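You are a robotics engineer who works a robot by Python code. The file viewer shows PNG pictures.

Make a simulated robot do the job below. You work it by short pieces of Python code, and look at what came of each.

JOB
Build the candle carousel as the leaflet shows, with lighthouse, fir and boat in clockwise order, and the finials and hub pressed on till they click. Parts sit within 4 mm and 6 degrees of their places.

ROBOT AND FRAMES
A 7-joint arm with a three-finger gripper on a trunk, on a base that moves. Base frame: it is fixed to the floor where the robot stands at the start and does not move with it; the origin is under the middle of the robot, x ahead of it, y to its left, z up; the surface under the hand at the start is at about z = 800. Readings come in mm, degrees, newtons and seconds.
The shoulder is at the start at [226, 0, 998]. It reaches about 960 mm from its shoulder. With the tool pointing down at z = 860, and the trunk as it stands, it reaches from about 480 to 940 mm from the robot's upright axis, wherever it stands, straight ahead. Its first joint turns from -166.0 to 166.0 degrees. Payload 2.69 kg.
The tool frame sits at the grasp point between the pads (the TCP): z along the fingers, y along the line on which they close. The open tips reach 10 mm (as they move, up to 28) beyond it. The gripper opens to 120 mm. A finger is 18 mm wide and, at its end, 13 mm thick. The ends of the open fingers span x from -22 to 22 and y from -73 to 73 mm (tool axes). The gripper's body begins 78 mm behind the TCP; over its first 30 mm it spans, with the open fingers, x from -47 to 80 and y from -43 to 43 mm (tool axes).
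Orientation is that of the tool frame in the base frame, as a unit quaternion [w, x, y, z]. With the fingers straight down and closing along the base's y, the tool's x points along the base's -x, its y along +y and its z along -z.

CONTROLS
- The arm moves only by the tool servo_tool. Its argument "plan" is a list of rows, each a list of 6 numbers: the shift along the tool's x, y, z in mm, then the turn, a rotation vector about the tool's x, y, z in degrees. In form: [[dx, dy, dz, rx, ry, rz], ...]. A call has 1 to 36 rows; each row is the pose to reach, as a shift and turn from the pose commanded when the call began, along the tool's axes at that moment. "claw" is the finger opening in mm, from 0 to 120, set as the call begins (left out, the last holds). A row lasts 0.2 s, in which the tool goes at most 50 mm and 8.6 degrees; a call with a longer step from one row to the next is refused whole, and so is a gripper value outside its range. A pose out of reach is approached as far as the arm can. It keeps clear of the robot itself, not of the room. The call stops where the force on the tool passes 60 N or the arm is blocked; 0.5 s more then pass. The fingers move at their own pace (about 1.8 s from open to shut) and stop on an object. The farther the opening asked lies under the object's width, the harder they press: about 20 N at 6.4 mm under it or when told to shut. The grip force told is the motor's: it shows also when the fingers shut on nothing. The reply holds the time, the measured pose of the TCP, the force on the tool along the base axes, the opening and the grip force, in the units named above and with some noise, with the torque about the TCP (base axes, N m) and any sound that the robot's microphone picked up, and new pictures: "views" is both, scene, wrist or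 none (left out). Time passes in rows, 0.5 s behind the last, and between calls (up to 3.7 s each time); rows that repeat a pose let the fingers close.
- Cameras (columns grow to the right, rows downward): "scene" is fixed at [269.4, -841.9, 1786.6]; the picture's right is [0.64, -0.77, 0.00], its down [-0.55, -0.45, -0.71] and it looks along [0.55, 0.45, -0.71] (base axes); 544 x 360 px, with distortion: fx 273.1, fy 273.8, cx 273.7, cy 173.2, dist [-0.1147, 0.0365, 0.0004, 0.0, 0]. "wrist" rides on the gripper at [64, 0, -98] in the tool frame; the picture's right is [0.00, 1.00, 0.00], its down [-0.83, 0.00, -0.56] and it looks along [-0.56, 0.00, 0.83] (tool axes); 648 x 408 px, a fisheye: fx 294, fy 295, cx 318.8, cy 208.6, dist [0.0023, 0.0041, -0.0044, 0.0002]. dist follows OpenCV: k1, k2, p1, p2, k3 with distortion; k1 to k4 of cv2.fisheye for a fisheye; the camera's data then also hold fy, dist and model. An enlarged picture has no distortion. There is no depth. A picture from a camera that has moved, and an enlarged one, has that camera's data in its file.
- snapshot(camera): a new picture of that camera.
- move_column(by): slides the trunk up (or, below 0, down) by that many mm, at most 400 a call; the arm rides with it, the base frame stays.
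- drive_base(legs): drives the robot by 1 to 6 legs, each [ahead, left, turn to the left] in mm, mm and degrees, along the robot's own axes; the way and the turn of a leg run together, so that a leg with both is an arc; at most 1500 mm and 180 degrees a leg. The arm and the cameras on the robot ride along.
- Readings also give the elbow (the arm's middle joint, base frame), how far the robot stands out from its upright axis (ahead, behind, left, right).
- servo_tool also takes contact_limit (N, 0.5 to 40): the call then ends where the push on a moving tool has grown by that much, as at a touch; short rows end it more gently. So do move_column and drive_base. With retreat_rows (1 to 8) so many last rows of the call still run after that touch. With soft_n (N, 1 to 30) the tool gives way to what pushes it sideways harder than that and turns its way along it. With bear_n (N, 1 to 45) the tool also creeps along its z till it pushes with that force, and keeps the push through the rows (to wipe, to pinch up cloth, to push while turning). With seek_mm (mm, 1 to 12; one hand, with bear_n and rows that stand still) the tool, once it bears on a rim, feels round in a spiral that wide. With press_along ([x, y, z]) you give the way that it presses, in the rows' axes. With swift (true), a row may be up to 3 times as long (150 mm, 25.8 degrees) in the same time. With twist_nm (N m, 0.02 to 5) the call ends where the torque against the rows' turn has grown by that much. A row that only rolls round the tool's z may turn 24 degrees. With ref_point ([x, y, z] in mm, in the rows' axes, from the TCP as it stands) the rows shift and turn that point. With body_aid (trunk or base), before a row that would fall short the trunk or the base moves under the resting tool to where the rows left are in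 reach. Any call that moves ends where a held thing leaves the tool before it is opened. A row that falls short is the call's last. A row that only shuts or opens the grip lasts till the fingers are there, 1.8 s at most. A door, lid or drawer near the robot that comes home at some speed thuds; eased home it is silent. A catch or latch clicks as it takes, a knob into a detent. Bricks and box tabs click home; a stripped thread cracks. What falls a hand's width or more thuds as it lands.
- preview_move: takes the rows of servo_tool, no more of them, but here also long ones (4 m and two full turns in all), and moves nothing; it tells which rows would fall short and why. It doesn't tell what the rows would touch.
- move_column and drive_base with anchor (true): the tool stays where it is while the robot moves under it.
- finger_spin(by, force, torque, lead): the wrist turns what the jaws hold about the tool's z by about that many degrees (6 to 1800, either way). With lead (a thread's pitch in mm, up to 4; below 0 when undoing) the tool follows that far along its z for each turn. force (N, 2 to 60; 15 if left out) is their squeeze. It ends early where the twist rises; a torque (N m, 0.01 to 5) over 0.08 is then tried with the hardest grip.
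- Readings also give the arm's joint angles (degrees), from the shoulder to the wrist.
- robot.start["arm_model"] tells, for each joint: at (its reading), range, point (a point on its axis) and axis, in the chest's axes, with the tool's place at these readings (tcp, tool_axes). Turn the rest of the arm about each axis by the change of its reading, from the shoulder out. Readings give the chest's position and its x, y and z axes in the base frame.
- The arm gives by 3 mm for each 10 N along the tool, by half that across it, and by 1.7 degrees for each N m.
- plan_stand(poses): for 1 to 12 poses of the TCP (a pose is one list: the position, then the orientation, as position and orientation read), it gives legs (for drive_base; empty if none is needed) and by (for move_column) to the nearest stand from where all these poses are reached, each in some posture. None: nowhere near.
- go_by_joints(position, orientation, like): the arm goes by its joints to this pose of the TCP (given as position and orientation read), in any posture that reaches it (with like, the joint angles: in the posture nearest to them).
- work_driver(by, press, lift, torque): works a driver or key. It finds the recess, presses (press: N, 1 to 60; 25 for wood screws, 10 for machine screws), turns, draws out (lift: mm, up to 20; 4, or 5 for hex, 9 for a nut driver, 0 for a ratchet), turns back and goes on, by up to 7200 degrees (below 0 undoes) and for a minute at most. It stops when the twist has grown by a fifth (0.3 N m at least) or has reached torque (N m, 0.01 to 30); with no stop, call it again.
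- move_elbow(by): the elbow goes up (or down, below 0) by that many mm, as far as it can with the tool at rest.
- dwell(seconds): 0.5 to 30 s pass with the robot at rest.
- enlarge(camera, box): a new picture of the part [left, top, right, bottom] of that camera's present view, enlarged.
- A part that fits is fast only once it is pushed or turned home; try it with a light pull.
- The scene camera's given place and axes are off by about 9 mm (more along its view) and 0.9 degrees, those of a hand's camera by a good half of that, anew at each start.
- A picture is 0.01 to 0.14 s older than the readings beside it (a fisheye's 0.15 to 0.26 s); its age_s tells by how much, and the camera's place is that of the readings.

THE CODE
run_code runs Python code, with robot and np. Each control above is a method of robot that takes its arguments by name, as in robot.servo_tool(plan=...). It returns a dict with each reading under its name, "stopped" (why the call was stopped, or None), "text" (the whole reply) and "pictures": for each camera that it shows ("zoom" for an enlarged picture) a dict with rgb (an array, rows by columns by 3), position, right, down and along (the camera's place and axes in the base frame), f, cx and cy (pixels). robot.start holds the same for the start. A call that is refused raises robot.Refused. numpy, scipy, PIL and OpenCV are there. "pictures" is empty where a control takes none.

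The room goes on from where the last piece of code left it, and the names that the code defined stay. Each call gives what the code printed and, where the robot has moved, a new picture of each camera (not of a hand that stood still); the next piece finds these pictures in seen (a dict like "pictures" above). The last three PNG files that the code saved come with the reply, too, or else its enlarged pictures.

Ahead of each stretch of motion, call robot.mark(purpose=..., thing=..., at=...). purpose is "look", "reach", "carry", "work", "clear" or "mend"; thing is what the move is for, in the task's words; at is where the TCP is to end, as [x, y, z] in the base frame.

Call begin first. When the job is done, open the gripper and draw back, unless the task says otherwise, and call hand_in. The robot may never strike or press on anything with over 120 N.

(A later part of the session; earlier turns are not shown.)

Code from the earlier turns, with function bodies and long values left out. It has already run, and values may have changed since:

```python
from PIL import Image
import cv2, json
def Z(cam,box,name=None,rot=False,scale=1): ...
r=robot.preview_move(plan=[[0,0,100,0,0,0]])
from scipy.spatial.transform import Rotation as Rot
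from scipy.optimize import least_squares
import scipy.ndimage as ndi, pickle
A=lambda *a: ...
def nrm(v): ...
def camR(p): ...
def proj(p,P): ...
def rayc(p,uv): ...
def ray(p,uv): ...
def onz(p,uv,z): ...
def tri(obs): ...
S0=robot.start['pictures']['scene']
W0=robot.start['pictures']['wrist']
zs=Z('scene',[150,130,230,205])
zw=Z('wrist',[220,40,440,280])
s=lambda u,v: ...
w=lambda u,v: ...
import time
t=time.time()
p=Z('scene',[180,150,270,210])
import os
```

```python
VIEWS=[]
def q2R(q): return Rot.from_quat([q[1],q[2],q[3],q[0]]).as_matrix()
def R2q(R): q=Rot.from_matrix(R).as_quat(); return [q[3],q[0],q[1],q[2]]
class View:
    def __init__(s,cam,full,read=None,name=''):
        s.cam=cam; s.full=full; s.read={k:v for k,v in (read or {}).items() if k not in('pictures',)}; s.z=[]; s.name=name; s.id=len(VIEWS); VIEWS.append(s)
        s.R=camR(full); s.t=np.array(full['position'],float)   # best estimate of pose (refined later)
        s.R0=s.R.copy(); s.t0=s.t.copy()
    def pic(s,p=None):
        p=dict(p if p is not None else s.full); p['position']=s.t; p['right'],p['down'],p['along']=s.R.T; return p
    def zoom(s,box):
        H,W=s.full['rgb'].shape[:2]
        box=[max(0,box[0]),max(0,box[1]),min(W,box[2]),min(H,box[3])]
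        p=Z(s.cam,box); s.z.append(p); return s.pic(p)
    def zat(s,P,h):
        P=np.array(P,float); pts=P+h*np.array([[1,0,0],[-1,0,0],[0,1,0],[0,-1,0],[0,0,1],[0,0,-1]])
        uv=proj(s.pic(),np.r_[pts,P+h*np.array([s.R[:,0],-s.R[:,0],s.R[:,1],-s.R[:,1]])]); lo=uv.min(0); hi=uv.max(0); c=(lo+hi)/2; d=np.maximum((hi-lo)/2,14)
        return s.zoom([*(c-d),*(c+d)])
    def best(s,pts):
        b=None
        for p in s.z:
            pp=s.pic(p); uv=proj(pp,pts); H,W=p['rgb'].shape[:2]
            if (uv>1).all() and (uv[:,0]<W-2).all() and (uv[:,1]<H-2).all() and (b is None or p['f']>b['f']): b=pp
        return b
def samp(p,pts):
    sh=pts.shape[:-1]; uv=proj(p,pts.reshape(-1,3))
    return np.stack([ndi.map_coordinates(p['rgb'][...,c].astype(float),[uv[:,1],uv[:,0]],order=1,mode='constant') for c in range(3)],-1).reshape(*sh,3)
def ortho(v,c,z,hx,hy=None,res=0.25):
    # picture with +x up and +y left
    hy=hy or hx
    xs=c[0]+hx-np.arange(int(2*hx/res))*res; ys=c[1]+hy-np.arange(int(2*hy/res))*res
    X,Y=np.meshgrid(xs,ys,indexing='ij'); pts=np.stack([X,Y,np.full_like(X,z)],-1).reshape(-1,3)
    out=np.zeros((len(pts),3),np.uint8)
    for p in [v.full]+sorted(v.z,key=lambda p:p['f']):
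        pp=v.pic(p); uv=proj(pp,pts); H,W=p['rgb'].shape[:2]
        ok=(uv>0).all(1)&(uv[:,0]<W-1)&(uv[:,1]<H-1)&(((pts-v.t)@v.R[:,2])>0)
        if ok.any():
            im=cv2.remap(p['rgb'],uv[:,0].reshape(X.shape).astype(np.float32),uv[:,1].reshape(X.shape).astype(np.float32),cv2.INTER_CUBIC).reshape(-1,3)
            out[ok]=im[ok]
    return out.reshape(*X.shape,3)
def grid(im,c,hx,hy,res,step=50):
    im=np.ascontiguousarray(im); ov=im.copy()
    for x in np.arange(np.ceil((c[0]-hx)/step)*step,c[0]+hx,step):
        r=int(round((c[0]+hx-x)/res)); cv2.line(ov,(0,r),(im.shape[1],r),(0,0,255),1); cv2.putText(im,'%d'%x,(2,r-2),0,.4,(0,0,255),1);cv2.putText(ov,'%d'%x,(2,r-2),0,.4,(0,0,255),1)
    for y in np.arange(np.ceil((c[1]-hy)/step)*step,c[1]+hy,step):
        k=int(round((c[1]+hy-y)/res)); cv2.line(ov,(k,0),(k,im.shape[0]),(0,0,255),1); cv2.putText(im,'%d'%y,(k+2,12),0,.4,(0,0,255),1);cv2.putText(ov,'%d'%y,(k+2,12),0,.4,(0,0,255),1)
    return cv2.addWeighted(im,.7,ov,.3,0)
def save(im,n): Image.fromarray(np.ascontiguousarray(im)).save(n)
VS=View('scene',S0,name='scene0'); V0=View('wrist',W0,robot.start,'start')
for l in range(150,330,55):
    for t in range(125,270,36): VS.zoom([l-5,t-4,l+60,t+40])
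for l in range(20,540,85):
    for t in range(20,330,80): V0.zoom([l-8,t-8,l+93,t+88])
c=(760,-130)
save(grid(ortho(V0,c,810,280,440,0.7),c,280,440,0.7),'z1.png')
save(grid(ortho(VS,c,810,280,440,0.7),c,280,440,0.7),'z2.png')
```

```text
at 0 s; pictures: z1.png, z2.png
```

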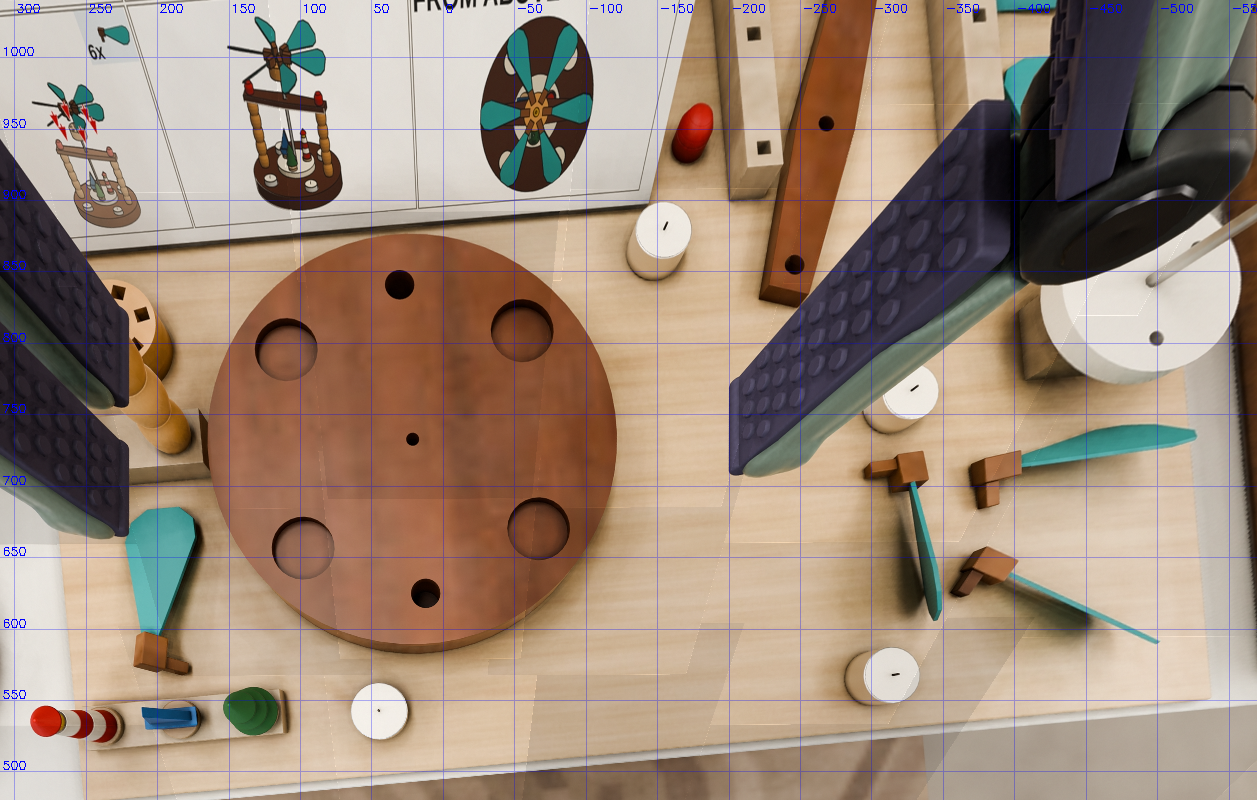

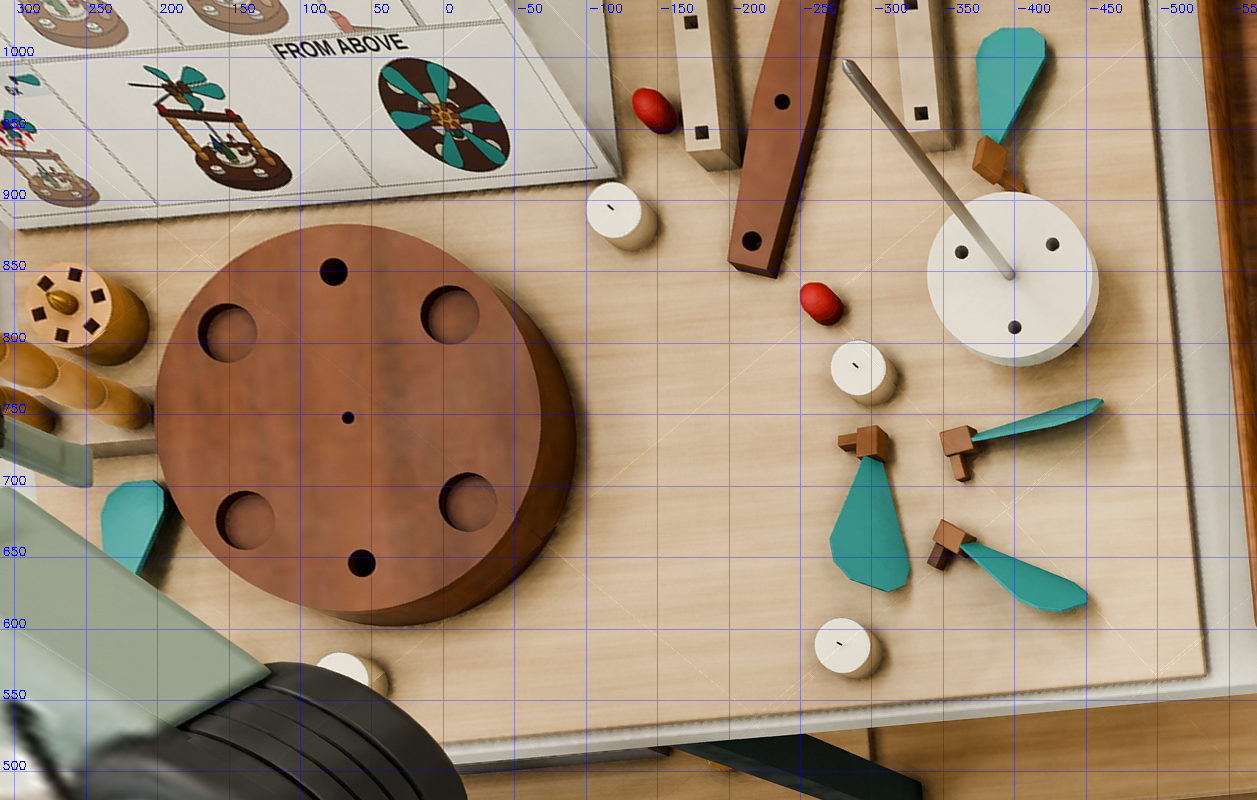

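```python
OBS={}  # (view id, name) -> ray in camera frame
RAD={}
def circ(v,P,r,pol=0,rng=None,arc=None,n=72,iters=3,dbg=None,normal=None,chan=None,fixr=False):
    """fit a circle in the plane through P. pol=+1: brighter outside, -1: brighter inside, 0: any colour edge"""
    P=np.array(P,float).copy(); rng=rng or max(2.0,0.3*r)
    e1,e2=A(1,0,0),A(0,1,0)
    if normal is not None:
        nn=nrm(normal); e1=nrm(np.cross([0,1,0],nn)); e2=np.cross(nn,e1)
    ang=np.linspace(0,2*np.pi,n,endpoint=False) if arc is None else np.radians(np.linspace(arc[0],arc[1],n))
    D=np.cos(ang)[:,None]*e1+np.sin(ang)[:,None]*e2
    for it in range(iters):
        p=v.best(P+D*(r+rng))
        if p is None: p=v.pic()
        px=np.linalg.norm(P-v.t)/p['f']
        rs=np.arange(max(r-rng,0.3),r+rng,px/3)
        im=samp(p,P+D[:,None]*rs[None,:,None])
        if chan is not None: im=(im@np.array(chan,float))[...,None]
        g=ndi.gaussian_filter1d(im,3.5,axis=1,order=1,mode='nearest')
        sc=np.linalg.norm(g,axis=2) if pol==0 else pol*g.sum(2)
        k=sc[:,1:-1].argmax(1)+1; i=np.arange(n); a,b,c=sc[i,k-1],sc[i,k],sc[i,k+1]
        re=rs[k]+np.clip(0.5*(a-c)/np.minimum(a-2*b+c,-1e-9),-1,1)*px/3
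        E=np.c_[np.cos(ang)*re,np.sin(ang)*re]; wgt=np.clip(b/np.percentile(b,60),0,1)
        f=lambda x:(np.hypot(E[:,0]-x[0],E[:,1]-x[1])-(r if fixr else x[2]))*wgt
        so=least_squares(f,[0,0,r],loss='cauchy',f_scale=max(0.1,px*0.5)); x=so.x
        Pe=P+E[:,:1]*e1+E[:,1:]*e2
        P=P+x[0]*e1+x[1]*e2; r=r if fixr else x[2]; rng=max(rng*0.55,3*px,0.8)
    res=float(np.median(np.abs(so.fun)))
    if dbg is not None:
        uv=proj(p,P+D*r); c=proj(p,P)[0]; h=max(np.abs(uv-c).max()*1.5,12); s=100/h
        M=np.array([[s,0,100-s*c[0]],[0,s,100-s*c[1]]]); im=cv2.warpAffine(p['rgb'],M,(200,200),flags=cv2.INTER_CUBIC)
        for q in uv[::2]: cv2.circle(im,tuple(np.round((q-c)*s+100).astype(int).tolist()),1,(0,255,0),-1)
        dbg.append(im)
    return P,r,res
def addobs(v,name,P,r=None):
    OBS[(v.id,name)]=nrm((np.array(P)-v.t)@v.R)
    if r: RAD[(v.id,name)]=r/np.linalg.norm(P-v.t)
def sheet(L,name,nc=6):
    L=list(L)
    while len(L)%nc: L.append(np.zeros_like(L[0]))
    save(np.vstack([np.hstack(L[i:i+nc]) for i in range(0,len(L),nc)]),name)
def blob(v,P,h,dbg=None,res=0.1):
    """centroid of the dark patch near P in the level plane through P"""
    P=np.array(P,float)
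    for it in range(2):
        g=np.arange(-h,h,res); X,Y=np.meshgrid(g,g,indexing='ij'); pts=P+np.stack([X,Y,0*X],-1)
        p=v.best(pts[[0,0,-1,-1],[0,-1,0,-1]]) or v.pic(); im=samp(p,pts); gr=im.mean(2)
        lo=np.percentile(gr,4); hi=np.percentile(gr,70); m=gr<lo+0.62*(hi-lo); lab,k=ndi.label(m)
        d=np.where(m,np.hypot(X,Y),1e9); m=ndi.binary_fill_holes(lab==lab.ravel()[d.argmin()])
        P=P+[X[m].mean(),Y[m].mean(),0]
    if dbg is not None:
        im=im.astype(np.uint8); im[m^ndi.binary_erosion(m)]=(0,255,0); dbg.append(cv2.resize(im[::-1,::-1],(200,200),interpolation=cv2.INTER_AREA))
    return P,np.sqrt(m.sum())*res
o=lambda u,v:A(760+280-v*0.7,-130+440-u*0.7,810)
def lift(v,P,z): d=P-v.t; return v.t+d*(z-v.t[2])/d[2]
F={'c':((412,439),(348,417),845,4,1),'hn':((425,593),(361,563),845,9,1),'hf':((399,284),(333,271),845,9,1),
'fl':((286,349),(227,332),845,20,0),'fr':((522,330),(450,315),845,20,0),'nl':((303,548),(245,520),845,20,0),'nr':((538,528),(468,502),845,20,0),
't1':((379,711),None,825,19,-1),'t2':((891,674),(842,645),825,19,-1),'t3':((663,229),(614,209),825,19,-1),'t4':((910,392),(858,367),825,19,-1),
'x1':((794,264),(751,240),820,6.5,1),'x2':((826,123),(782,101),820,5.5,1),'p1':((1157,338),(1014,327),865,4.5,1)}
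D=[]
for n,(a,b,z,r,pol) in F.items():
    for v,uv in((V0,a),(VS,b)):
        if uv is None: continue
        P,rr,res=circ(v,lift(v,o(*uv),z),r,pol,dbg=D); addobs(v,n,P,rr); print(n,v.name,P,round(rr,2),round(res,2))
for n,a,b in[('k1',(763,147),(701,132)),('k2',(753,33),(690,22)),('k5',(978,15),(911,4))]:
    for v,uv in((V0,a),(VS,b)):
        P,sz=blob(v,lift(v,o(*uv),830),9,D); addobs(v,n,P); print(n,v.name,P,sz)
sheet(D,'z1.png')
```

```text
c start [711.82  20.42 845.  ] 4.1 0.02
c scene0 [730.71  34.11 845.  ] 4.09 0.02
hn start [614.15  12.18 845.  ] 9.29 0.02
hn scene0 [632.54  24.81 845.  ] 9.32 0.04
hf start [809.74  28.67 845.  ] 9.3 0.02
hf scene0 [829.16  43.76 845.  ] 9.35 0.05
fl start [768.63 100.54 845.  ] 19.89 0.03
fl scene0 [787.97 115.46 845.  ] 20.02 0.07
fr start [779.36 -49.61 845.  ] 20.03 0.09
fr scene0 [800.15 -34.73 845.  ] 19.97 0.04
nl start [642.79  89.84 845.  ] 19.86 0.02
nl scene0 [661.56 103.4  845.  ] 19.96 0.05
nr start [655.03 -59.44 845.  ] 19.8 0.02
nr scene0 [673.75 -47.01 845.  ] 19.93 0.05
t1 start [541.15  43.41 825.  ] 18.87 0.05
t2 start [ 565.23 -300.53  825.  ] 18.6 0.14
t2 scene0 [ 583.39 -288.18  825.  ] 18.78 0.07
t3 start [ 864.1  -147.32  825.  ] 18.87 0.16
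t3 scene0 [ 883.75 -130.33  825.  ] 19.05 0.14
t4 start [ 756.07 -313.12  825.  ] 18.93 0.06
t4 scene0 [ 774.84 -298.73  825.  ] 18.72 0.08
x1 start [ 845.69 -239.04  820.  ] 6.66 0.05
x1 scene0 [ 865.35 -222.46  820.  ] 6.8 0.03
x2 start [ 941.78 -260.59  820.  ] 5.22 0.05
x2 scene0 [ 961.85 -243.44  820.  ] 5.42 0.04
p1 start [ 759.74 -423.49  865.  ] 4.23 0.04
p1 scene0 [ 780.64 -424.86  865.  ] 4.44 0.03
k1 start [ 913.88 -211.69  830.  ] 8.874119674649425
k1 scene0 [ 933.57 -194.58  830.  ] 9.200000000000001
k2 start [ 989.31 -205.07  830.  ] 8.891006692158093
k2 scene0 [1009.27 -187.11  830.  ] 9.282241108697836
k5 start [1001.47 -354.21  830.  ] 8.750428560933459
k5 scene0 [1022.33 -337.77  830.  ] 9.165696918401787
at 0 s; pictures: z1.png
```

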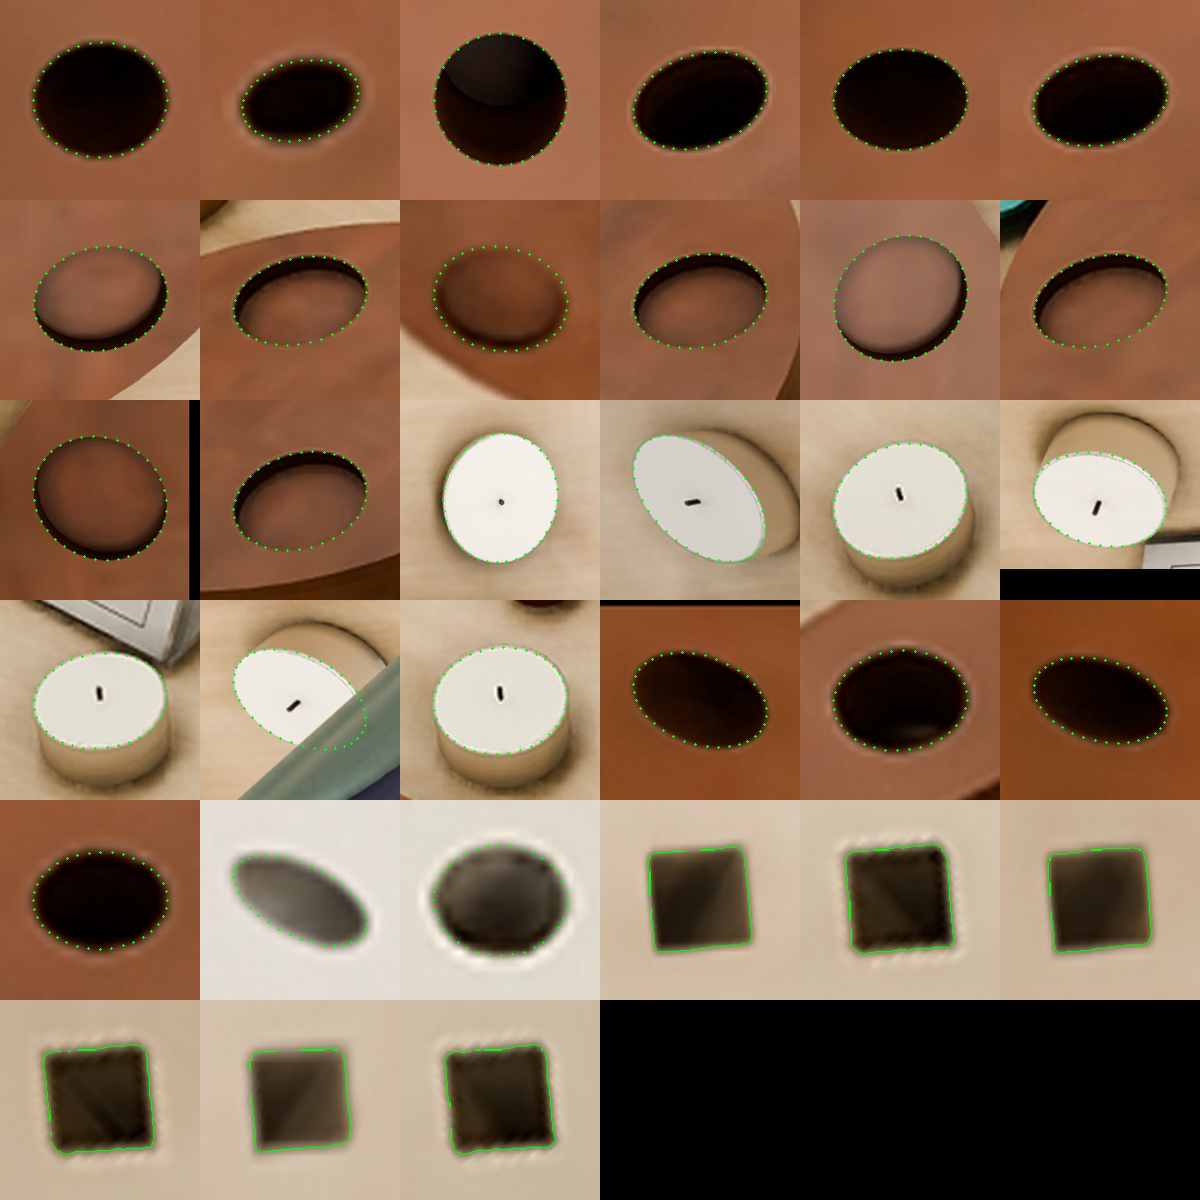

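```python
CUR={'wrist':V0,'scene':VS}
_circ=circ
def circ(v,P,r,pol=0,**k):
    P=np.array(P,float); h=r*1.35+4
    if CUR[v.cam] is v:
        b=v.best(P+h*np.array([[1,1,0],[1,-1,0],[-1,1,0],[-1,-1,0]])*0.8)
        if b is None or b['f']<1000 and r<25: v.zat(P,h*1.5)
    return _circ(v,P,r,pol,**k)
P,rr,res=circ(V0,[779.36,-49.61,845],20,0); addobs(V0,'fr',P,rr); print(P,rr,res)
ZG={}  # name -> group of equal height
for n in ['c','hn','hf','fl','fr','nl','nr']: ZG[n]='base'
for n in ['t1','t2','t3','t4']: ZG[n]='tea'
for n in ['x1','x2','x3']: ZG[n]='bar'
for n in ['k1','k2','k3','k4','k5','k6']: ZG[n]='rack'
for n in ['p1','p2','p3']: ZG[n]='plate0'
LM={}; CAL={'he':np.zeros(6),'sc':np.zeros(6)}; SIG={'t':0.5,'r':0.1}
def apply(v,d,he):
    R=v.R0@Rot.from_rotvec(np.radians(d[3:])).as_matrix(); t=v.t0+d[:3]
    return R@Rot.from_rotvec(np.radians(he[3:])).as_matrix(), t+R@he[:3]
def BA(verbose=True):
    names=sorted({n for _,n in OBS}); vids=sorted({i for i,_ in OBS if VIEWS[i].cam=='wrist'}); groups=sorted({ZG[n] for n in names if n in ZG})
    for n in names:
        if n not in LM:
            i=[i for i,m in OBS if m==n][0]; v=VIEWS[i]; d=v.R@OBS[(i,n)]; LM[n]=v.t+d*(835-v.t[2])/d[2]
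    x0=np.r_[CAL['he'],CAL['sc'],np.concatenate([getattr(VIEWS[i],'d',np.zeros(6)) for i in vids]),np.concatenate([LM[n] for n in names]),[np.mean([LM[n][2] for n in names if ZG.get(n)==g]) for g in groups]]
    o1=12+6*len(vids); o2=o1+3*len(names); keys=list(OBS)
    ni=np.array([names.index(n) for _,n in keys]); vi=np.array([vids.index(i)+1 if i in vids else 0 for i,_ in keys]); U=np.array([OBS[k] for k in keys])
    gi=[(k,groups.index(ZG[n])) for k,n in enumerate(names) if n in ZG]; g0=np.array([a for a,b in gi]); g1=np.array([b for a,b in gi])
    sg=np.array([[0.5,0.5,0.5,SIG['r'],SIG['r'],SIG['r']] for i in vids]); sg[:,:3]=SIG['t']
    for k,i in enumerate(vids): sg[k]*=getattr(VIEWS[i],'loose',1)
    def f(x,ret=False):
        ps=[apply(VS,x[6:12],np.zeros(6))]+[apply(VIEWS[i],x[12+6*k:18+6*k],x[:6]) for k,i in enumerate(vids)]
        Rs=np.array([p[0] for p in ps]); ts=np.array([p[1] for p in ps]); L=x[o1:o2].reshape(-1,3)
        q=np.einsum('ni,nij->nj',L[ni]-ts[vi],Rs[vi]); dist=np.linalg.norm(q,axis=1); e=(q/dist[:,None]-U)*dist[:,None]
        if ret: return ps,L,np.linalg.norm(e,axis=1)
        e=e/np.where(vi==0,0.15,0.1)[:,None]; e=e/np.sqrt(np.sqrt(1+(e**2).sum(1)/4))[:,None]
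        return np.r_[e.ravel(),x[:3]/3.5,x[3:6]/0.4,x[6:9]/8,x[9:12]/0.7,(x[12:o1].reshape(-1,6)/sg).ravel(),(L[g0,2]-x[o2:][g1])/0.1]
    so=least_squares(f,x0,method='lm' ,x_scale='jac',max_nfev=20*len(x0)); x=so.x; ps,L,e=f(x,True)
    CAL['he']=x[:6]; CAL['sc']=x[6:12]
    for v in VIEWS:
        if v.cam=='scene': v.R,v.t=ps[0]
        elif v.id in vids: k=vids.index(v.id); v.d=x[12+6*k:18+6*k]; v.R,v.t=ps[k+1]
        else: v.R,v.t=apply(v,getattr(v,'d',np.zeros(6)),x[:6])
    for k,n in enumerate(names): LM[n]=L[k]
    C=np.sqrt(np.diag(np.linalg.pinv(so.jac.T@so.jac)))
    if verbose:
        print('he',x[:6],'+-',C[:6]); print('sc',x[6:12]); print('z',{g:round(float(z),2) for g,z in zip(groups,x[o2:])},'+-',C[o2:])
        print('rms',np.sqrt((e**2).mean()).round(3),'worst',[(keys[k],round(float(e[k]),2)) for k in np.argsort(-e)[:4]])
        for i in vids[-verbose*8:]: print(' view',i,VIEWS[i].name,VIEWS[i].d)
        if 'c' in names: print('c',LM['c'],'+-',C[o1+3*names.index('c'):][:3])
BA()
for n,P in LM.items(): print(n,P,[round(RAD[k]*np.linalg.norm(P-VIEWS[k[0]].t),2) for k in RAD if k[1]==n])
save(np.zeros((8,8,3),np.uint8),'z1.png')
```

```text
[780.6  -48.96 845.  ] 19.860403673645756 0.039199431007032715
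he [-0.28  0.13  0.26  0.24 -0.29 -0.23] +- [3.4  3.27 3.35 0.12 0.2  0.26]
sc [-1.29  1.45  0.77 -0.84 -0.25  0.1 ]
z {'bar': 826.6, 'base': 848.46, 'plate0': 862.99, 'rack': 836.18, 'tea': 831.23} +- [4.94 4.8  4.73 4.88 4.9 ]
rms 0.067 worst [((0, 't4'), 0.21), ((0, 'x1'), 0.13), ((0, 'c'), 0.1), ((0, 't3'), 0.09)]
 view 1 start [ 0.01 -0.01 -0.    0.01 -0.02 -0.01]
c [707.88  17.82 848.44] +- [3.88 3.7  4.8 ]
c [707.88  17.82 848.44] [np.float64(4.04), np.float64(4.03)]
fl [763.33  96.7  848.45] [np.float64(19.58), np.float64(19.69)]
fr [775.93 -50.57 848.47] [np.float64(19.6), np.float64(19.66)]
hf [803.99  26.02 848.48] [np.float64(9.16), np.float64(9.19)]
hn [611.69   9.66 848.46] [np.float64(9.17), np.float64(9.19)]
k1 [ 905.16 -209.94  836.19] []
k2 [ 978.63 -203.17  836.19] []
k5 [ 992.12 -350.42  836.17] []
nl [639.71  86.26 848.47] [np.float64(19.58), np.float64(19.67)]
nr [652.3  -61.17 848.44] [np.float64(19.58), np.float64(19.66)]
p1 [ 761.86 -431.03  862.99] [np.float64(4.28), np.float64(4.41)]
t1 [539.28  40.13 831.23] [np.float64(18.51)]
t2 [ 563.44 -299.28  831.21] [np.float64(18.36), np.float64(18.52)]
t3 [ 856.2  -146.8   831.22] [np.float64(18.51), np.float64(18.7)]
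t4 [ 751.23 -310.82  831.25] [np.float64(18.64), np.float64(18.42)]
x1 [ 838.52 -237.04  826.62] [np.float64(6.54), np.float64(6.67)]
x2 [ 932.6  -258.03  826.58] [np.float64(5.12), np.float64(5.32)]
at 0 s; pictures: z1.png
```

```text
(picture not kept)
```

```python
def crop(v,P,h,size=500,new=True,up=None):
    """virtual pinhole picture looking at P"""
    P=np.array(P,float)
    if new and CUR[v.cam] is v: v.zat(P,h*1.15)
    a=nrm(P-v.t); r=nrm(np.cross(a,[0,0,1])) if up is None else nrm(np.cross(a,up)); d=np.cross(a,r); dist=np.linalg.norm(P-v.t)
    vp={'position':v.t.copy(),'right':r,'down':d,'along':a,'f':size/2/h*dist,'cx':(size-1)/2,'cy':(size-1)/2}
    g=(np.arange(size)-(size-1)/2)*2*h/size; U,Vv=np.meshgrid(g,g); pts=(P+U[...,None]*r+Vv[...,None]*d).reshape(-1,3)
    out=np.zeros((len(pts),3),np.uint8)
    for p in [v.full]+sorted(v.z,key=lambda p:p['f']):
        uv=proj(v.pic(p),pts); H,W=p['rgb'].shape[:2]; ok=(uv>0).all(1)&(uv[:,0]<W-1)&(uv[:,1]<H-1)&(((pts-v.t)@v.R[:,2])>0)
        if ok.any(): out[ok]=cv2.remap(p['rgb'],uv[:,0].reshape(U.shape).astype(np.float32),uv[:,1].reshape(U.shape).astype(np.float32),cv2.INTER_CUBIC).reshape(-1,3)[ok]
    vp['rgb']=out.reshape(size,size,3); return vp
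BP={'A1':(700,-305,822),'A2':(695,-365,822),'A3':(632,-362,822),'B1':(578,185,822),'B2':(900,-392,822),'B3':(985,-470,822)}
CR={}
for n in ['A1','A2','A3']:
    for v in (V0,VS): CR[n,v.id]=crop(v,BP[n],30,400)
sheet([CR[n,v.id]['rgb'] for v in (V0,VS) for n in ['A1','A2','A3']],'z1.png',3)
CR['B1',1]=crop(V0,BP['B1'],30,400);CR['B2',0]=crop(VS,BP['B2'],30,400);CR['B3',0]=crop(VS,BP['B3'],30,400)
sheet([CR['B1',1]['rgb'],CR['B2',0]['rgb'],CR['B3',0]['rgb']],'z2.png',3)
```

```text
at 0 s; pictures: z1.png, z2.png
```

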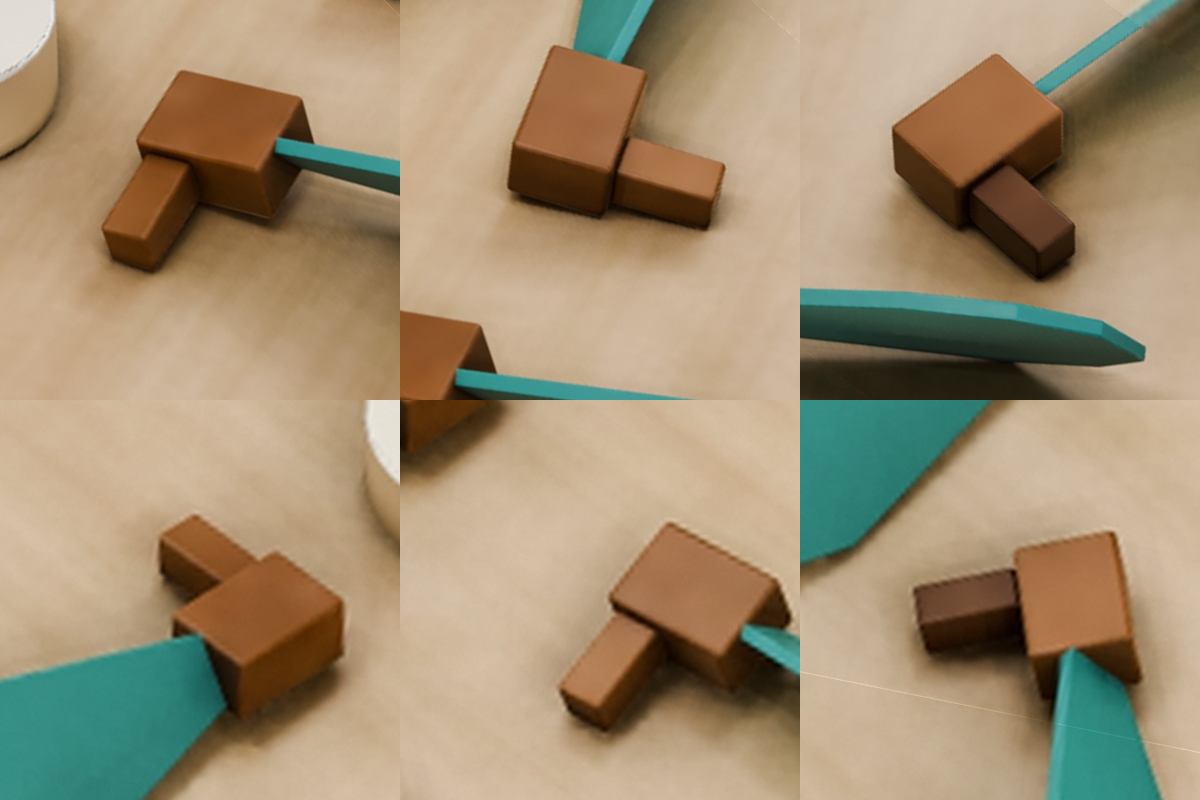

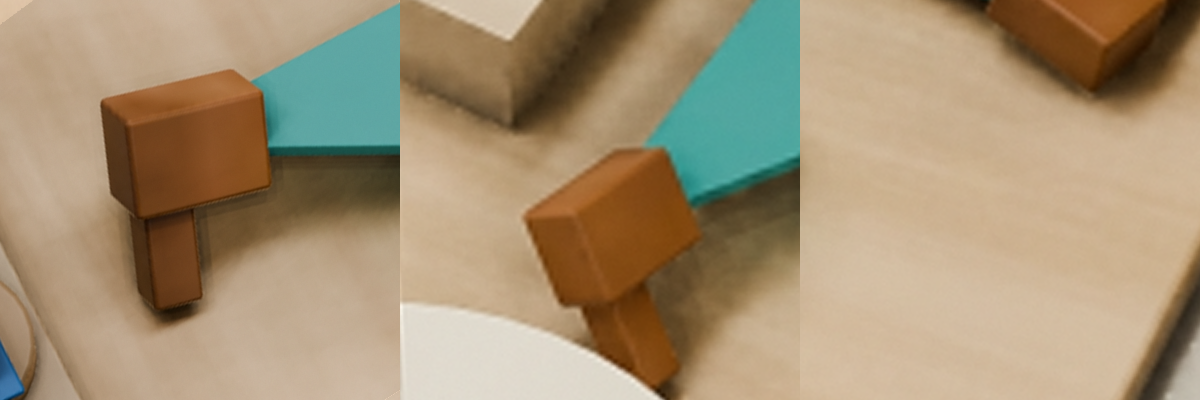

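```python
CW={}
CW['A1',0]=crop(VS,(650,-308,830),65,600);CW['A1',1]=crop(V0,(650,-308,830),65,600)
CW['A3',0]=crop(VS,(610,-405,830),65,600);CW['A3',1]=crop(V0,(610,-405,830),65,600)
CW['B1',1]=crop(V0,(625,188,825),65,600);CW['B3',0]=crop(VS,(1055,-425,825),70,600)
sheet([CW[k]['rgb'] for k in [('A1',0),('A1',1),('A3',0),('A3',1)]],'z1.png',2)
sheet([CW[k]['rgb'] for k in [('B1',1),('B3',0)]],'z2.png',2)
```

```text
at 0 s; pictures: z1.png, z2.png
```

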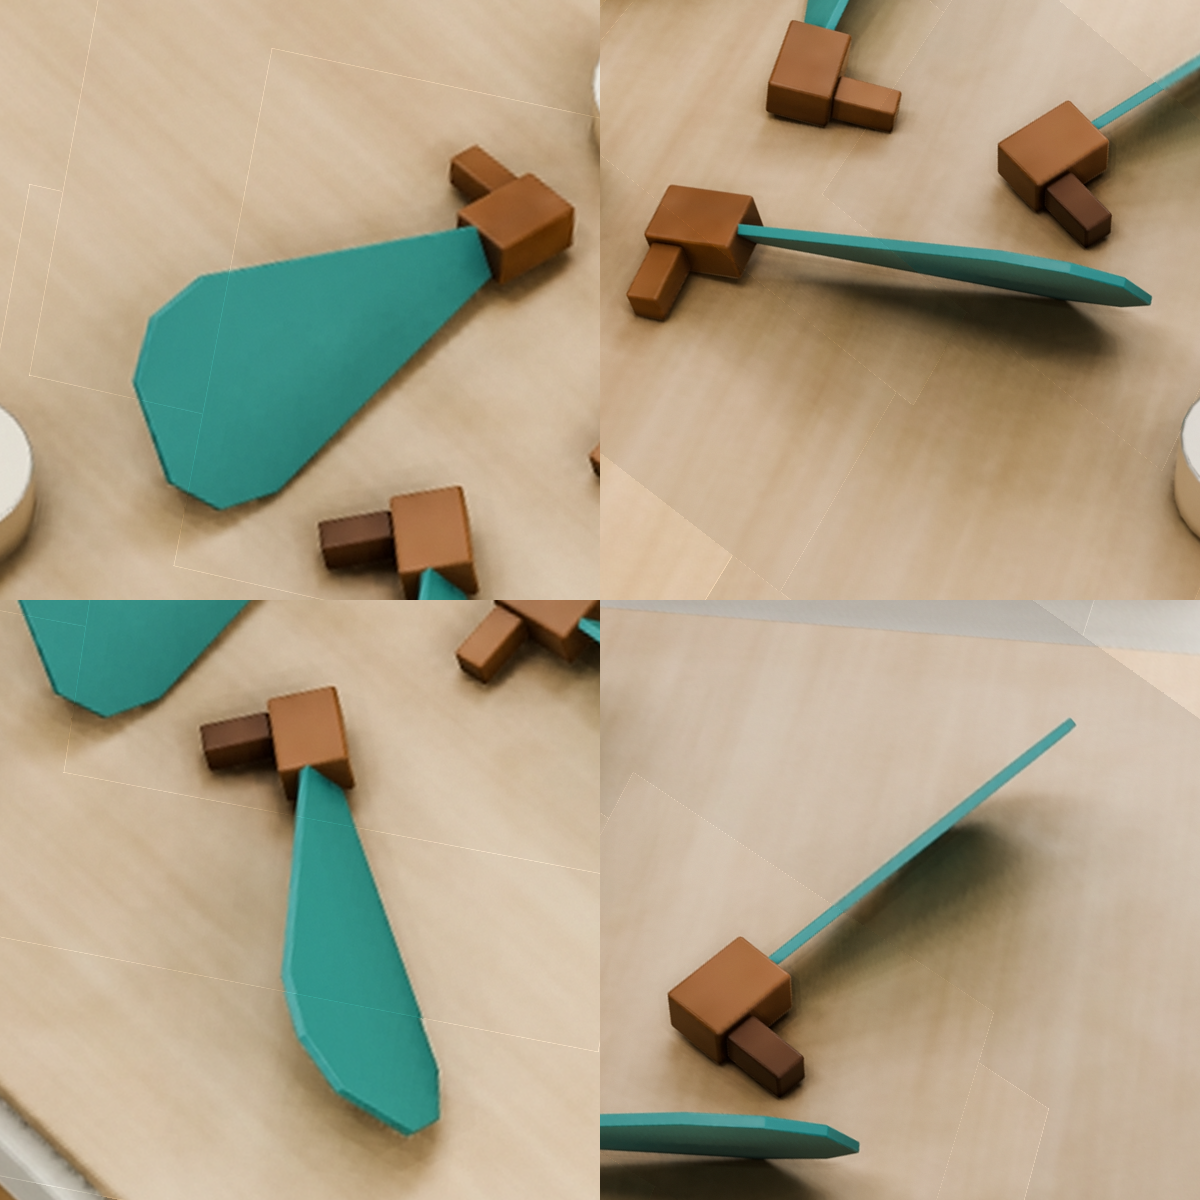

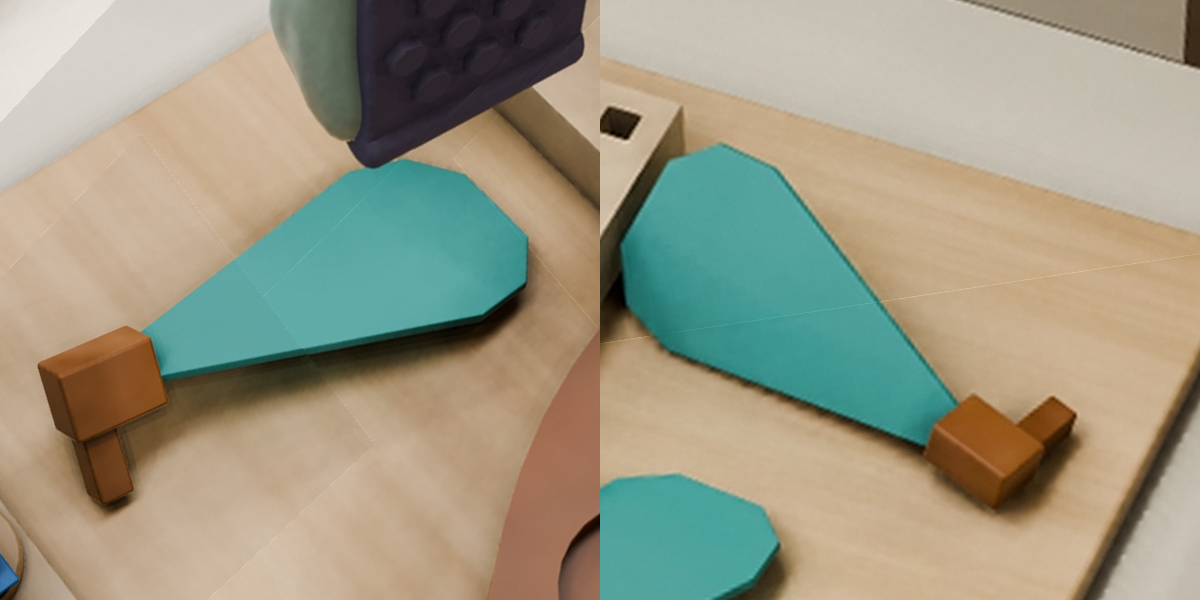

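```python
# blade frame: origin at peg centre on block underside, X outward, Z up
PN=['x0','x1','b','c','pw','pl','zc','phi','th','r0','w0','r1','w1','r2','w2','r3','w3']
BM=dict(x0=-5,x1=17,b=7,c=16,pw=4,pl=16,zc=8,phi=-30,th=1.2,r0=17,w0=7,r1=90,w1=25,r2=105,w2=22,r3=115,w3=10)
def bpt(m,k):
    if k[0]=='b': return A(m['x1'] if k[1]>0 else m['x0'],k[2]*m['b'],m['c'] if k[3]>0 else 0)
    if k[0]=='p': return A(k[1]*m['pw'],k[2]*m['pw'],-m['pl'])
    ph=np.radians(m['phi']); wv=A(0,np.cos(ph),np.sin(ph)); nv=A(0,-np.sin(ph),np.cos(ph))
    return A(m['r%d'%k[1]] if k[1] else m['x1'],0,m['zc'])+k[2]*m['w%d'%k[1]]*wv+k[3]*m['th']*nv
CL=[]
def cl(n,p,L,off=(0,0)):
    for k,uv in L: CL.append((n,p,k,np.array(uv,float)-off))
cl('A1',CR['A1',1],[(('b',-1,-1,1),(180,70)),(('b',1,-1,1),(303,97)),(('b',1,-1,-1),(262,172)),(('b',-1,-1,-1),(135,143)),(('b',1,1,-1),(273,220)),(('p',-1,-1),(101,229)),(('p',1,-1),(143,240)),(('p',1,1),(155,273)),(('p',-1,1),(111,261))])
cl('A1',CR['A1',0],[(('b',-1,-1,-1),(274,550)),(('b',-1,-1,1),(345,598)),(('b',1,-1,1),(242,669)),(('b',1,-1,-1),(171,620)),(('b',1,1,1),(241,719)),(('b',-1,1,1),(345,655)),(('p',-1,-1),(196,513)),(('p',1,-1),(157,539)),(('p',1,1),(160,575))],(0,400))
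cl('A2',CR['A2',1],[(('b',1,-1,1),(553,44)),(('b',1,-1,-1),(648,69)),(('b',-1,-1,-1),(611,169)),(('b',-1,-1,1),(512,145)),(('b',-1,1,1),(507,191)),(('b',-1,1,-1),(604,217)),(('p',1,-1),(726,162)),(('p',-1,-1),(713,200)),(('p',-1,1),(709,229))],(400,0))
cl('A2',CR['A2',0],[(('b',-1,-1,1),(668,520)),(('b',1,-1,1),(777,577)),(('b',1,-1,-1),(722,653)),(('b',-1,-1,-1),(608,600)),(('b',1,1,-1),(736,691)),(('p',-1,-1),(558,689)),(('p',1,-1),(599,707)),(('p',1,1),(605,732))],(400,400))
cl('A3',CR['A3',1],[(('b',1,-1,1),(996,53)),(('b',1,-1,-1),(1063,111)),(('b',-1,-1,-1),(959,189)),(('b',-1,-1,1),(891,128)),(('b',-1,1,1),(894,173)),(('b',-1,1,-1),(961,230)),(('p',1,-1),(1076,225)),(('p',-1,-1),(1038,253)),(('p',-1,1),(1039,281)),(('p',1,1),(1075,254))],(800,0))
cl('A3',CR['A3',0],[(('b',-1,-1,-1),(1014,548)),(('b',-1,-1,1),(1114,529)),(('b',1,-1,1),(1132,638)),(('b',1,-1,-1),(1031,659)),(('b',1,1,1),(1143,682)),(('p',-1,-1),(913,587)),(('p',1,-1),(920,627)),(('p',1,1),(926,654))],(800,400))
cl('A1',CW['A1',0],[(('v',0,-1,1),(478,228)),(('v',0,1,1),(492,276)),(('v',1,-1,1),(203,279)),(('v',2,-1,1),(152,320)),(('v',3,-1,1),(137,383)),(('v',3,1,1),(171,482)),(('v',2,1,1),(222,508)),(('v',1,1,1),(275,493))])
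cl('A1',CW['A1',1],[(('v',0,-1,1),(739,224)),(('v',0,-1,-1),(738,235)),(('v',1,-1,1),(1003,251)),(('v',2,-1,1),(1070,262)),(('v',2,-1,-1),(1069,272)),(('v',3,-1,1),(1121,274)),(('v',3,1,1),(1152,296)),(('v',3,1,-1),(1151,305))],(600,0))
cl('A3',CW['A3',0],[(('v',0,-1,1),(310,768)),(('v',0,1,1),(345,792)),(('v',1,-1,1),(293,975)),(('v',1,-1,-1),(282,978)),(('v',2,-1,1),(308,1036)),(('v',3,-1,1),(344,1089)),(('v',3,1,1),(412,1133)),(('v',2,1,1),(440,1116)),(('v',1,1,1),(439,1072))],(0,600))
cl('A3',CW['A3',1],[(('v',3,1,1),(1070,717)),(('v',3,1,-1),(1077,725)),(('v',0,-1,1),(769,957)),(('v',0,-1,-1),(776,965))],(600,600))
def frame(X,Zz): X=nrm(X); Y=nrm(np.cross(Zz,X)); return np.stack([X,Y,np.cross(X,Y)],1)
I0={'A1':(frame([-1,0,0],[0,-1,0]),A(705,-300,820)),'A2':(frame([0,-1,0],[1,0,0]),A(690,-355,820)),'A3':(frame([-.5,-1,0],[1,-.5,0]),A(630,-350,820))}
ns=list(I0)
def f(x):
    m=dict(zip(PN,x[:len(PN)])); e=[]
    for n,p,k,uv in CL:
        y=x[len(PN)+6*ns.index(n):][:6]; R=Rot.from_rotvec(y[3:]).as_matrix()@I0[n][0]; P=I0[n][1]+y[:3]+R@bpt(m,k)
        e.append((proj(p,P)[0]-uv)*np.linalg.norm(P-p['position'])/p['f'])
    return np.r_[np.concatenate(e),m['r0']-17]
so=least_squares(f,np.r_[[BM[k] for k in PN],np.zeros(18)],loss='soft_l1',f_scale=0.3); BM=dict(zip(PN,so.x)); print({k:round(float(v),2) for k,v in BM.items()}); print(np.sqrt((so.fun**2).mean()),np.abs(so.fun).max())
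BL={}
for n in ns:
    y=so.x[len(PN)+6*ns.index(n):][:6]; BL[n]=(Rot.from_rotvec(y[3:]).as_matrix()@I0[n][0],I0[n][1]+y[:3]); print(n,BL[n][1]); print(BL[n][0].round(3))
    ks=[('b',i,j,k) for i in(-1,1) for j in(-1,1) for k in(-1,1)]+[('p',i,j) for i in(-1,1) for j in(-1,1)]+[('v',i,j,k) for i in range(4) for j in(-1,1) for k in(-1,1)]
    zz=[(round(float((BL[n][1]+BL[n][0]@bpt(BM,k))[2]),1),k) for k in ks]; print(sorted(zz)[:5],max(zz))
```

```text
{'x0': -5.49, 'x1': 15.82, 'b': 5.49, 'c': 15.31, 'pw': 3.73, 'pl': 15.82, 'zc': 8.77, 'phi': 30.04, 'th': 1.19, 'r0': 17.0, 'w0': 5.78, 'r1': 84.89, 'w1': 25.16, 'r2': 98.68, 'w2': 22.2, 'r3': 108.09, 'w3': 11.3}
1.2784420699669248 9.466670295493072
A1 [ 706.69 -308.6   821.09]
[[-0.99 -0.14  0.08]
 [-0.05 -0.18 -0.98]
 [ 0.16 -0.97  0.17]]
[(814.3, ('p', -1, 1)), (814.9, ('b', -1, 1, -1)), (815.4, ('p', 1, 1)), (815.9, ('v', 1, 1, -1)), (817.4, ('b', -1, 1, 1))] (855.7, ('v', 1, -1, 1))
A2 [ 696.34 -373.42  821.44]
[[ 0.19  0.18  0.97]
 [-0.97 -0.14  0.21]
 [ 0.17 -0.97  0.14]]
[(814.9, ('p', -1, 1)), (815.1, ('b', -1, 1, -1)), (816.2, ('p', 1, 1)), (817.2, ('v', 1, 1, -1)), (817.4, ('b', -1, 1, 1))] (857.6, ('v', 2, -1, 1))
A3 [ 634.83 -364.42  821.21]
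[[-0.51  0.04  0.86]
 [-0.84 -0.21 -0.49]
 [ 0.16 -0.98  0.14]]
[(814.7, ('p', -1, 1)), (815.0, ('b', -1, 1, -1)), (815.9, ('p', 1, 1)), (816.2, ('v', 1, 1, -1)), (817.2, ('b', -1, 1, 1))] (856.5, ('v', 1, -1, 1))
at 0 s; pictures: none, as the robot has not moved
```

```python
e=so.fun[:-1].reshape(-1,2)
for c_,r_ in zip(CL,e):
    if np.linalg.norm(r_)>0.7: print(c_[0],c_[2],c_[3],r_)
```

```text
A1 ('b', 1, -1, -1) [171. 220.] [ 0.07 -0.73]
A3 ('b', -1, -1, -1) [214. 148.] [0.07 0.72]
A3 ('b', -1, -1, 1) [314. 129.] [0.1  0.73]
A3 ('b', 1, 1, 1) [343. 282.] [-0.14  0.78]
A1 ('v', 3, -1, 1) [521. 274.] [1.5  0.43]
A1 ('v', 3, 1, 1) [552. 296.] [ 0.4 -0.9]
A3 ('v', 2, -1, 1) [308. 436.] [-0.16 -1.09]
A3 ('v', 3, 1, 1) [470. 117.] [-9.33  6.26]
A3 ('v', 3, 1, -1) [477. 125.] [-9.47  6.25]
at 0 s; pictures: none, as the robot has not moved
```

```python
CL=[(n,p,(('v',3,-1,k[3]) if (n=='A3' and p is CW['A3',1] and k[1]==3) else k),uv) for n,p,k,uv in CL]
so=least_squares(f,so.x,loss='soft_l1',f_scale=0.3); BM=dict(zip(PN,so.x)); print({k:round(float(v),2) for k,v in BM.items()}); print(np.sqrt((so.fun**2).mean()),np.abs(so.fun).max())
for n in ns:
    y=so.x[len(PN)+6*ns.index(n):][:6]; BL[n]=(Rot.from_rotvec(y[3:]).as_matrix()@I0[n][0],I0[n][1]+y[:3])
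def prism(bot,top):
    n=len(bot); V=np.r_[bot,top]; Fc=[list(range(n)),list(range(n,2*n))]+[[i,(i+1)%n,n+(i+1)%n,n+i] for i in range(n)]
    c=V.mean(0); N=[]
    for fc in Fc:
        nn=nrm(np.cross(V[fc[1]]-V[fc[0]],V[fc[2]]-V[fc[1]])); nn=nn*np.sign(nn@(V[fc[0]]-c)); N.append(np.r_[nn,nn@V[fc[0]]])
    E=[(i,(i+1)%n,0,2+i) for i in range(n)]+[(n+i,n+(i+1)%n,1,2+i) for i in range(n)]+[(i,n+i,2+i,2+(i-1)%n) for i in range(n)]
    return V,np.array(N),E
def blade_parts(m):
    sq=[(-1,-1),(1,-1),(1,1),(-1,1)]
    blk=prism(np.array([bpt(m,('b',i,j,-1)) for i,j in sq]),np.array([bpt(m,('b',i,j,1)) for i,j in sq]))
    pg=np.array([bpt(m,('p',i,j)) for i,j in sq]); peg=prism(pg,pg*[1,1,0])
    ol=[(0,-1),(1,-1),(2,-1),(3,-1),(3,1),(2,1),(1,1),(0,1)]
    van=prism(np.array([bpt(m,('v',i,j,-1)) for i,j in ol]),np.array([bpt(m,('v',i,j,1)) for i,j in ol]))
    return [blk,peg,van]
def hidden(parts,cam,P,skip=None):
    hid=np.zeros(len(P),bool); d=cam-P; d/=np.linalg.norm(d,axis=1)[:,None]
    for k,(V,N,E) in enumerate(parts):
        if k==skip: continue
        a=P@N[:,:3].T-N[:,3]-0.3; b=d@N[:,:3].T
        with np.errstate(divide='ignore',invalid='ignore'): t=-a/b
        t0=np.where(b<0,t,0).max(1); t1=np.where(b>0,t,1e9).min(1); hid|=(np.maximum(t0,0)<t1)
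    return hid
def edge_samples(parts,R,t,campos,step=2.0,sil=False):
    cam=(campos-t)@R; out=[]
    for k,(V,N,E) in enumerate(parts):
        for i,j,f1,f2 in E:
            v1=nrm(cam-V[i])@N[f1,:3]; v2=nrm(cam-V[i])@N[f2,:3]
            if max(v1,v2)<0: continue
            s_=min(v1,v2)<0
            if not s_ and (sil or k==2 or min(v1,v2)<0.2): continue
            L=np.linalg.norm(V[j]-V[i]); n=int((L-2)/(step*(2 if k==2 else 1)))
            if n<1: continue
            u=(1+(np.arange(n)+.5)/n*(L-2))/L; P=V[i]+u[:,None]*(V[j]-V[i]); ok=~hidden(parts,cam,P,k)
            out+=[(k,i,j,uu,1.0 if s_ else 0.4) for uu in u[ok]]
    return out
def spts(parts,S):
    a=np.array([parts[k][0][i] for k,i,j,u,w in S]); b=np.array([parts[k][0][j] for k,i,j,u,w in S]); u=np.array([s[3] for s in S])[:,None]
    return a+u*(b-a),(b-a)/np.linalg.norm(b-a,axis=1)[:,None]
def find_edges(p,parts,R,t,rng,mask=None,sil=False):
    S=edge_samples(parts,R,t,p['position'],sil=sil); P,T=spts(parts,S); P=P@R.T+t; T=T@R.T
    uv=proj(p,P); tg=proj(p,P+0.5*T)-uv; tg/=np.linalg.norm(tg,axis=1)[:,None]+1e-9; nn=np.c_[-tg[:,1],tg[:,0]]
    px=((P-p['position'])@p['along'])/p['f']; H,W=p['rgb'].shape[:2]; ss=np.linspace(-1,1,41)
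    img=cv2.GaussianBlur(p['rgb'].astype(np.float32),(0,0),1.0); prof=0
    for o_ in (-2,0,2):
        q=uv[:,None]+nn[:,None]*(ss[None,:,None]*(rng/px)[:,None,None])+o_*tg[:,None]
        prof=prof+cv2.remap(img,q[...,0].astype(np.float32),q[...,1].astype(np.float32),cv2.INTER_LINEAR)/3
    lp=np.log(prof+25); ch=lp-lp.mean(2,keepdims=True); ft=np.concatenate([ch*2.5,lp.mean(2,keepdims=True)],2)
    g=np.linalg.norm(np.gradient(ndi.gaussian_filter1d(ft,1.0,axis=1,mode='nearest'),axis=1),axis=2)/(rng/20)
    k=(g*np.exp(-ss**2/1.5))[:,1:-1].argmax(1)+1; i=np.arange(len(k)); a,b,c=g[i,k-1],g[i,k],g[i,k+1]
    off=(ss[k]+np.clip(0.5*(a-c)/np.minimum(a-2*b+c,-1e-9),-1,1)/20)*rng/px; tgt=uv+nn*off[:,None]
    w=np.array([s[4] for s in S])*np.clip(b/0.35,0,1)*((uv>3).all(1)&(uv[:,0]<W-4)&(uv[:,1]<H-4))
    if mask is not None: w=w*mask(p,tgt,P)
    return S,tgt,nn,w,px
def draw(p,parts,R,t,col=(255,0,255),im=None):
    im=p['rgb'].copy() if im is None else im; S=edge_samples(parts,R,t,p['position'],0.8); P,_=spts(parts,S)
    for q in proj(p,P@R.T+t): cv2.circle(im,(int(round(q[0]*16)),int(round(q[1]*16))),12,col,-1,cv2.LINE_AA,4)
    return im
def fitpose(pics,parts,R,t,rngs=(3,2,1.2,0.8,0.6),mask=None,prior=None,extra=None):
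    R0,t0=R.copy(),t.copy()
    for rng in rngs:
        Ms=[find_edges(p,parts,R,t,rng,mask) for p in pics]; Ps=[spts(parts,M[0])[0] for M in Ms]
        def g(y):
            R1=Rot.from_rotvec(np.radians(y[3:])).as_matrix()@R; t1=t+y[:3]
            e=[((proj(p,P@R1.T+t1)-M[1])*M[2]).sum(1)*M[3]*M[4] for p,M,P in zip(pics,Ms,Ps)]
            e=np.concatenate(e); s=0.15*max(1,rng/0.8); e=np.sign(e)*s*np.sqrt(np.log1p((e/s)**2))
            pr=prior if prior is not None else (20,20)
            e=np.r_[e,(t1-t0)/pr[0]*0.3,np.degrees(Rot.from_matrix(R1@R0.T).as_rotvec())/pr[1]*0.3]
            return e if extra is None else np.r_[e,extra(R1,t1)]
        so=least_squares(g,np.zeros(6)); y=so.x; R=Rot.from_rotvec(np.radians(y[3:])).as_matrix()@R; t=t+y[:3]
    return R,t,float(np.sqrt((so.fun**2).mean()))
CW['A2',0]=crop(VS,(705,-420,830),70,700);CW['A2',1]=crop(V0,(705,-420,830),70,700)
# joint refinement of shape and poses
for rng in (1.5,1.0,0.7,0.6):
    parts=blade_parts(BM); MS=[(n,p,find_edges(p,parts,*BL[n],rng)) for n in ns for p in (CW[n,0],CW[n,1],CR[n,0],CR[n,1])]
    def g(x):
        m=dict(zip(PN,x[:len(PN)])); parts=blade_parts(m); e=[]
        for n,p,M in MS:
            y=x[len(PN)+6*ns.index(n):][:6]; R=Rot.from_rotvec(y[3:]).as_matrix()@BL[n][0]; P=spts(parts,M[0])[0]@R.T+BL[n][1]+y[:3]
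            e.append(((proj(p,P)-M[1])*M[2]).sum(1)*M[3]*M[4])
        return np.r_[np.concatenate(e),m['r0']-17]
    so=least_squares(g,np.r_[[BM[k] for k in PN],np.zeros(18)],loss='cauchy',f_scale=0.2); BM=dict(zip(PN,so.x))
    for n in ns:
        y=so.x[len(PN)+6*ns.index(n):][:6]; BL[n]=(Rot.from_rotvec(y[3:]).as_matrix()@BL[n][0],BL[n][1]+y[:3])
    print(np.sqrt((so.fun**2).mean()))
print({k:round(float(v),2) for k,v in BM.items()}); BPARTS=blade_parts(BM)
for n in ns:
    print(n,BL[n][1]); print(BL[n][0].round(3)); print([round(float((V@BL[n][0].T+BL[n][1])[:,2].min()),2) for V,_,_ in BPARTS])
sheet([draw(CR[n,v.id],BPARTS,*BL[n]) for v in (V0,VS) for n in ns],'z1.png',3)
sheet([draw(CW[k],BPARTS,*BL[k[0]]) for k in [('A1',0),('A1',1),('A3',0),('A3',1)]],'z2.png',2)
```

```text
{'x0': -5.52, 'x1': 15.75, 'b': 5.49, 'c': 15.31, 'pw': 3.72, 'pl': 15.84, 'zc': 8.72, 'phi': 29.62, 'th': 1.17, 'r0': 17.0, 'w0': 5.84, 'r1': 84.48, 'w1': 25.33, 'r2': 98.38, 'w2': 22.29, 'r3': 107.48, 'w3': 11.82}
0.25810719252116965 0.9780930292475951
0.26585867989373635
0.15435699687201546
0.12700337976011394
0.11412536733842243
{'x0': -5.49, 'x1': 15.43, 'b': 5.5, 'c': 15.16, 'pw': 3.68, 'pl': 15.65, 'zc': 8.51, 'phi': 29.84, 'th': 1.14, 'r0': 17.0, 'w0': 5.85, 'r1': 83.67, 'w1': 25.2, 'r2': 98.22, 'w2': 22.45, 'r3': 106.7, 'w3': 12.19}
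A1 [ 706.46 -308.58  821.58]
[[-0.99 -0.14  0.08]
 [-0.05 -0.17 -0.98]
 [ 0.15 -0.98  0.16]]
[815.4, 814.96, 815.24]
A2 [ 696.35 -373.38  821.55]
[[ 0.17  0.18  0.97]
 [-0.97 -0.12  0.19]
 [ 0.15 -0.98  0.15]]
[815.36, 815.0, 815.0]
A3 [ 634.81 -364.08  821.65]
[[-0.51  0.06  0.86]
 [-0.85 -0.2  -0.49]
 [ 0.14 -0.98  0.15]]
[815.47, 815.17, 814.87]
at 0 s; pictures: z1.png, z2.png
```

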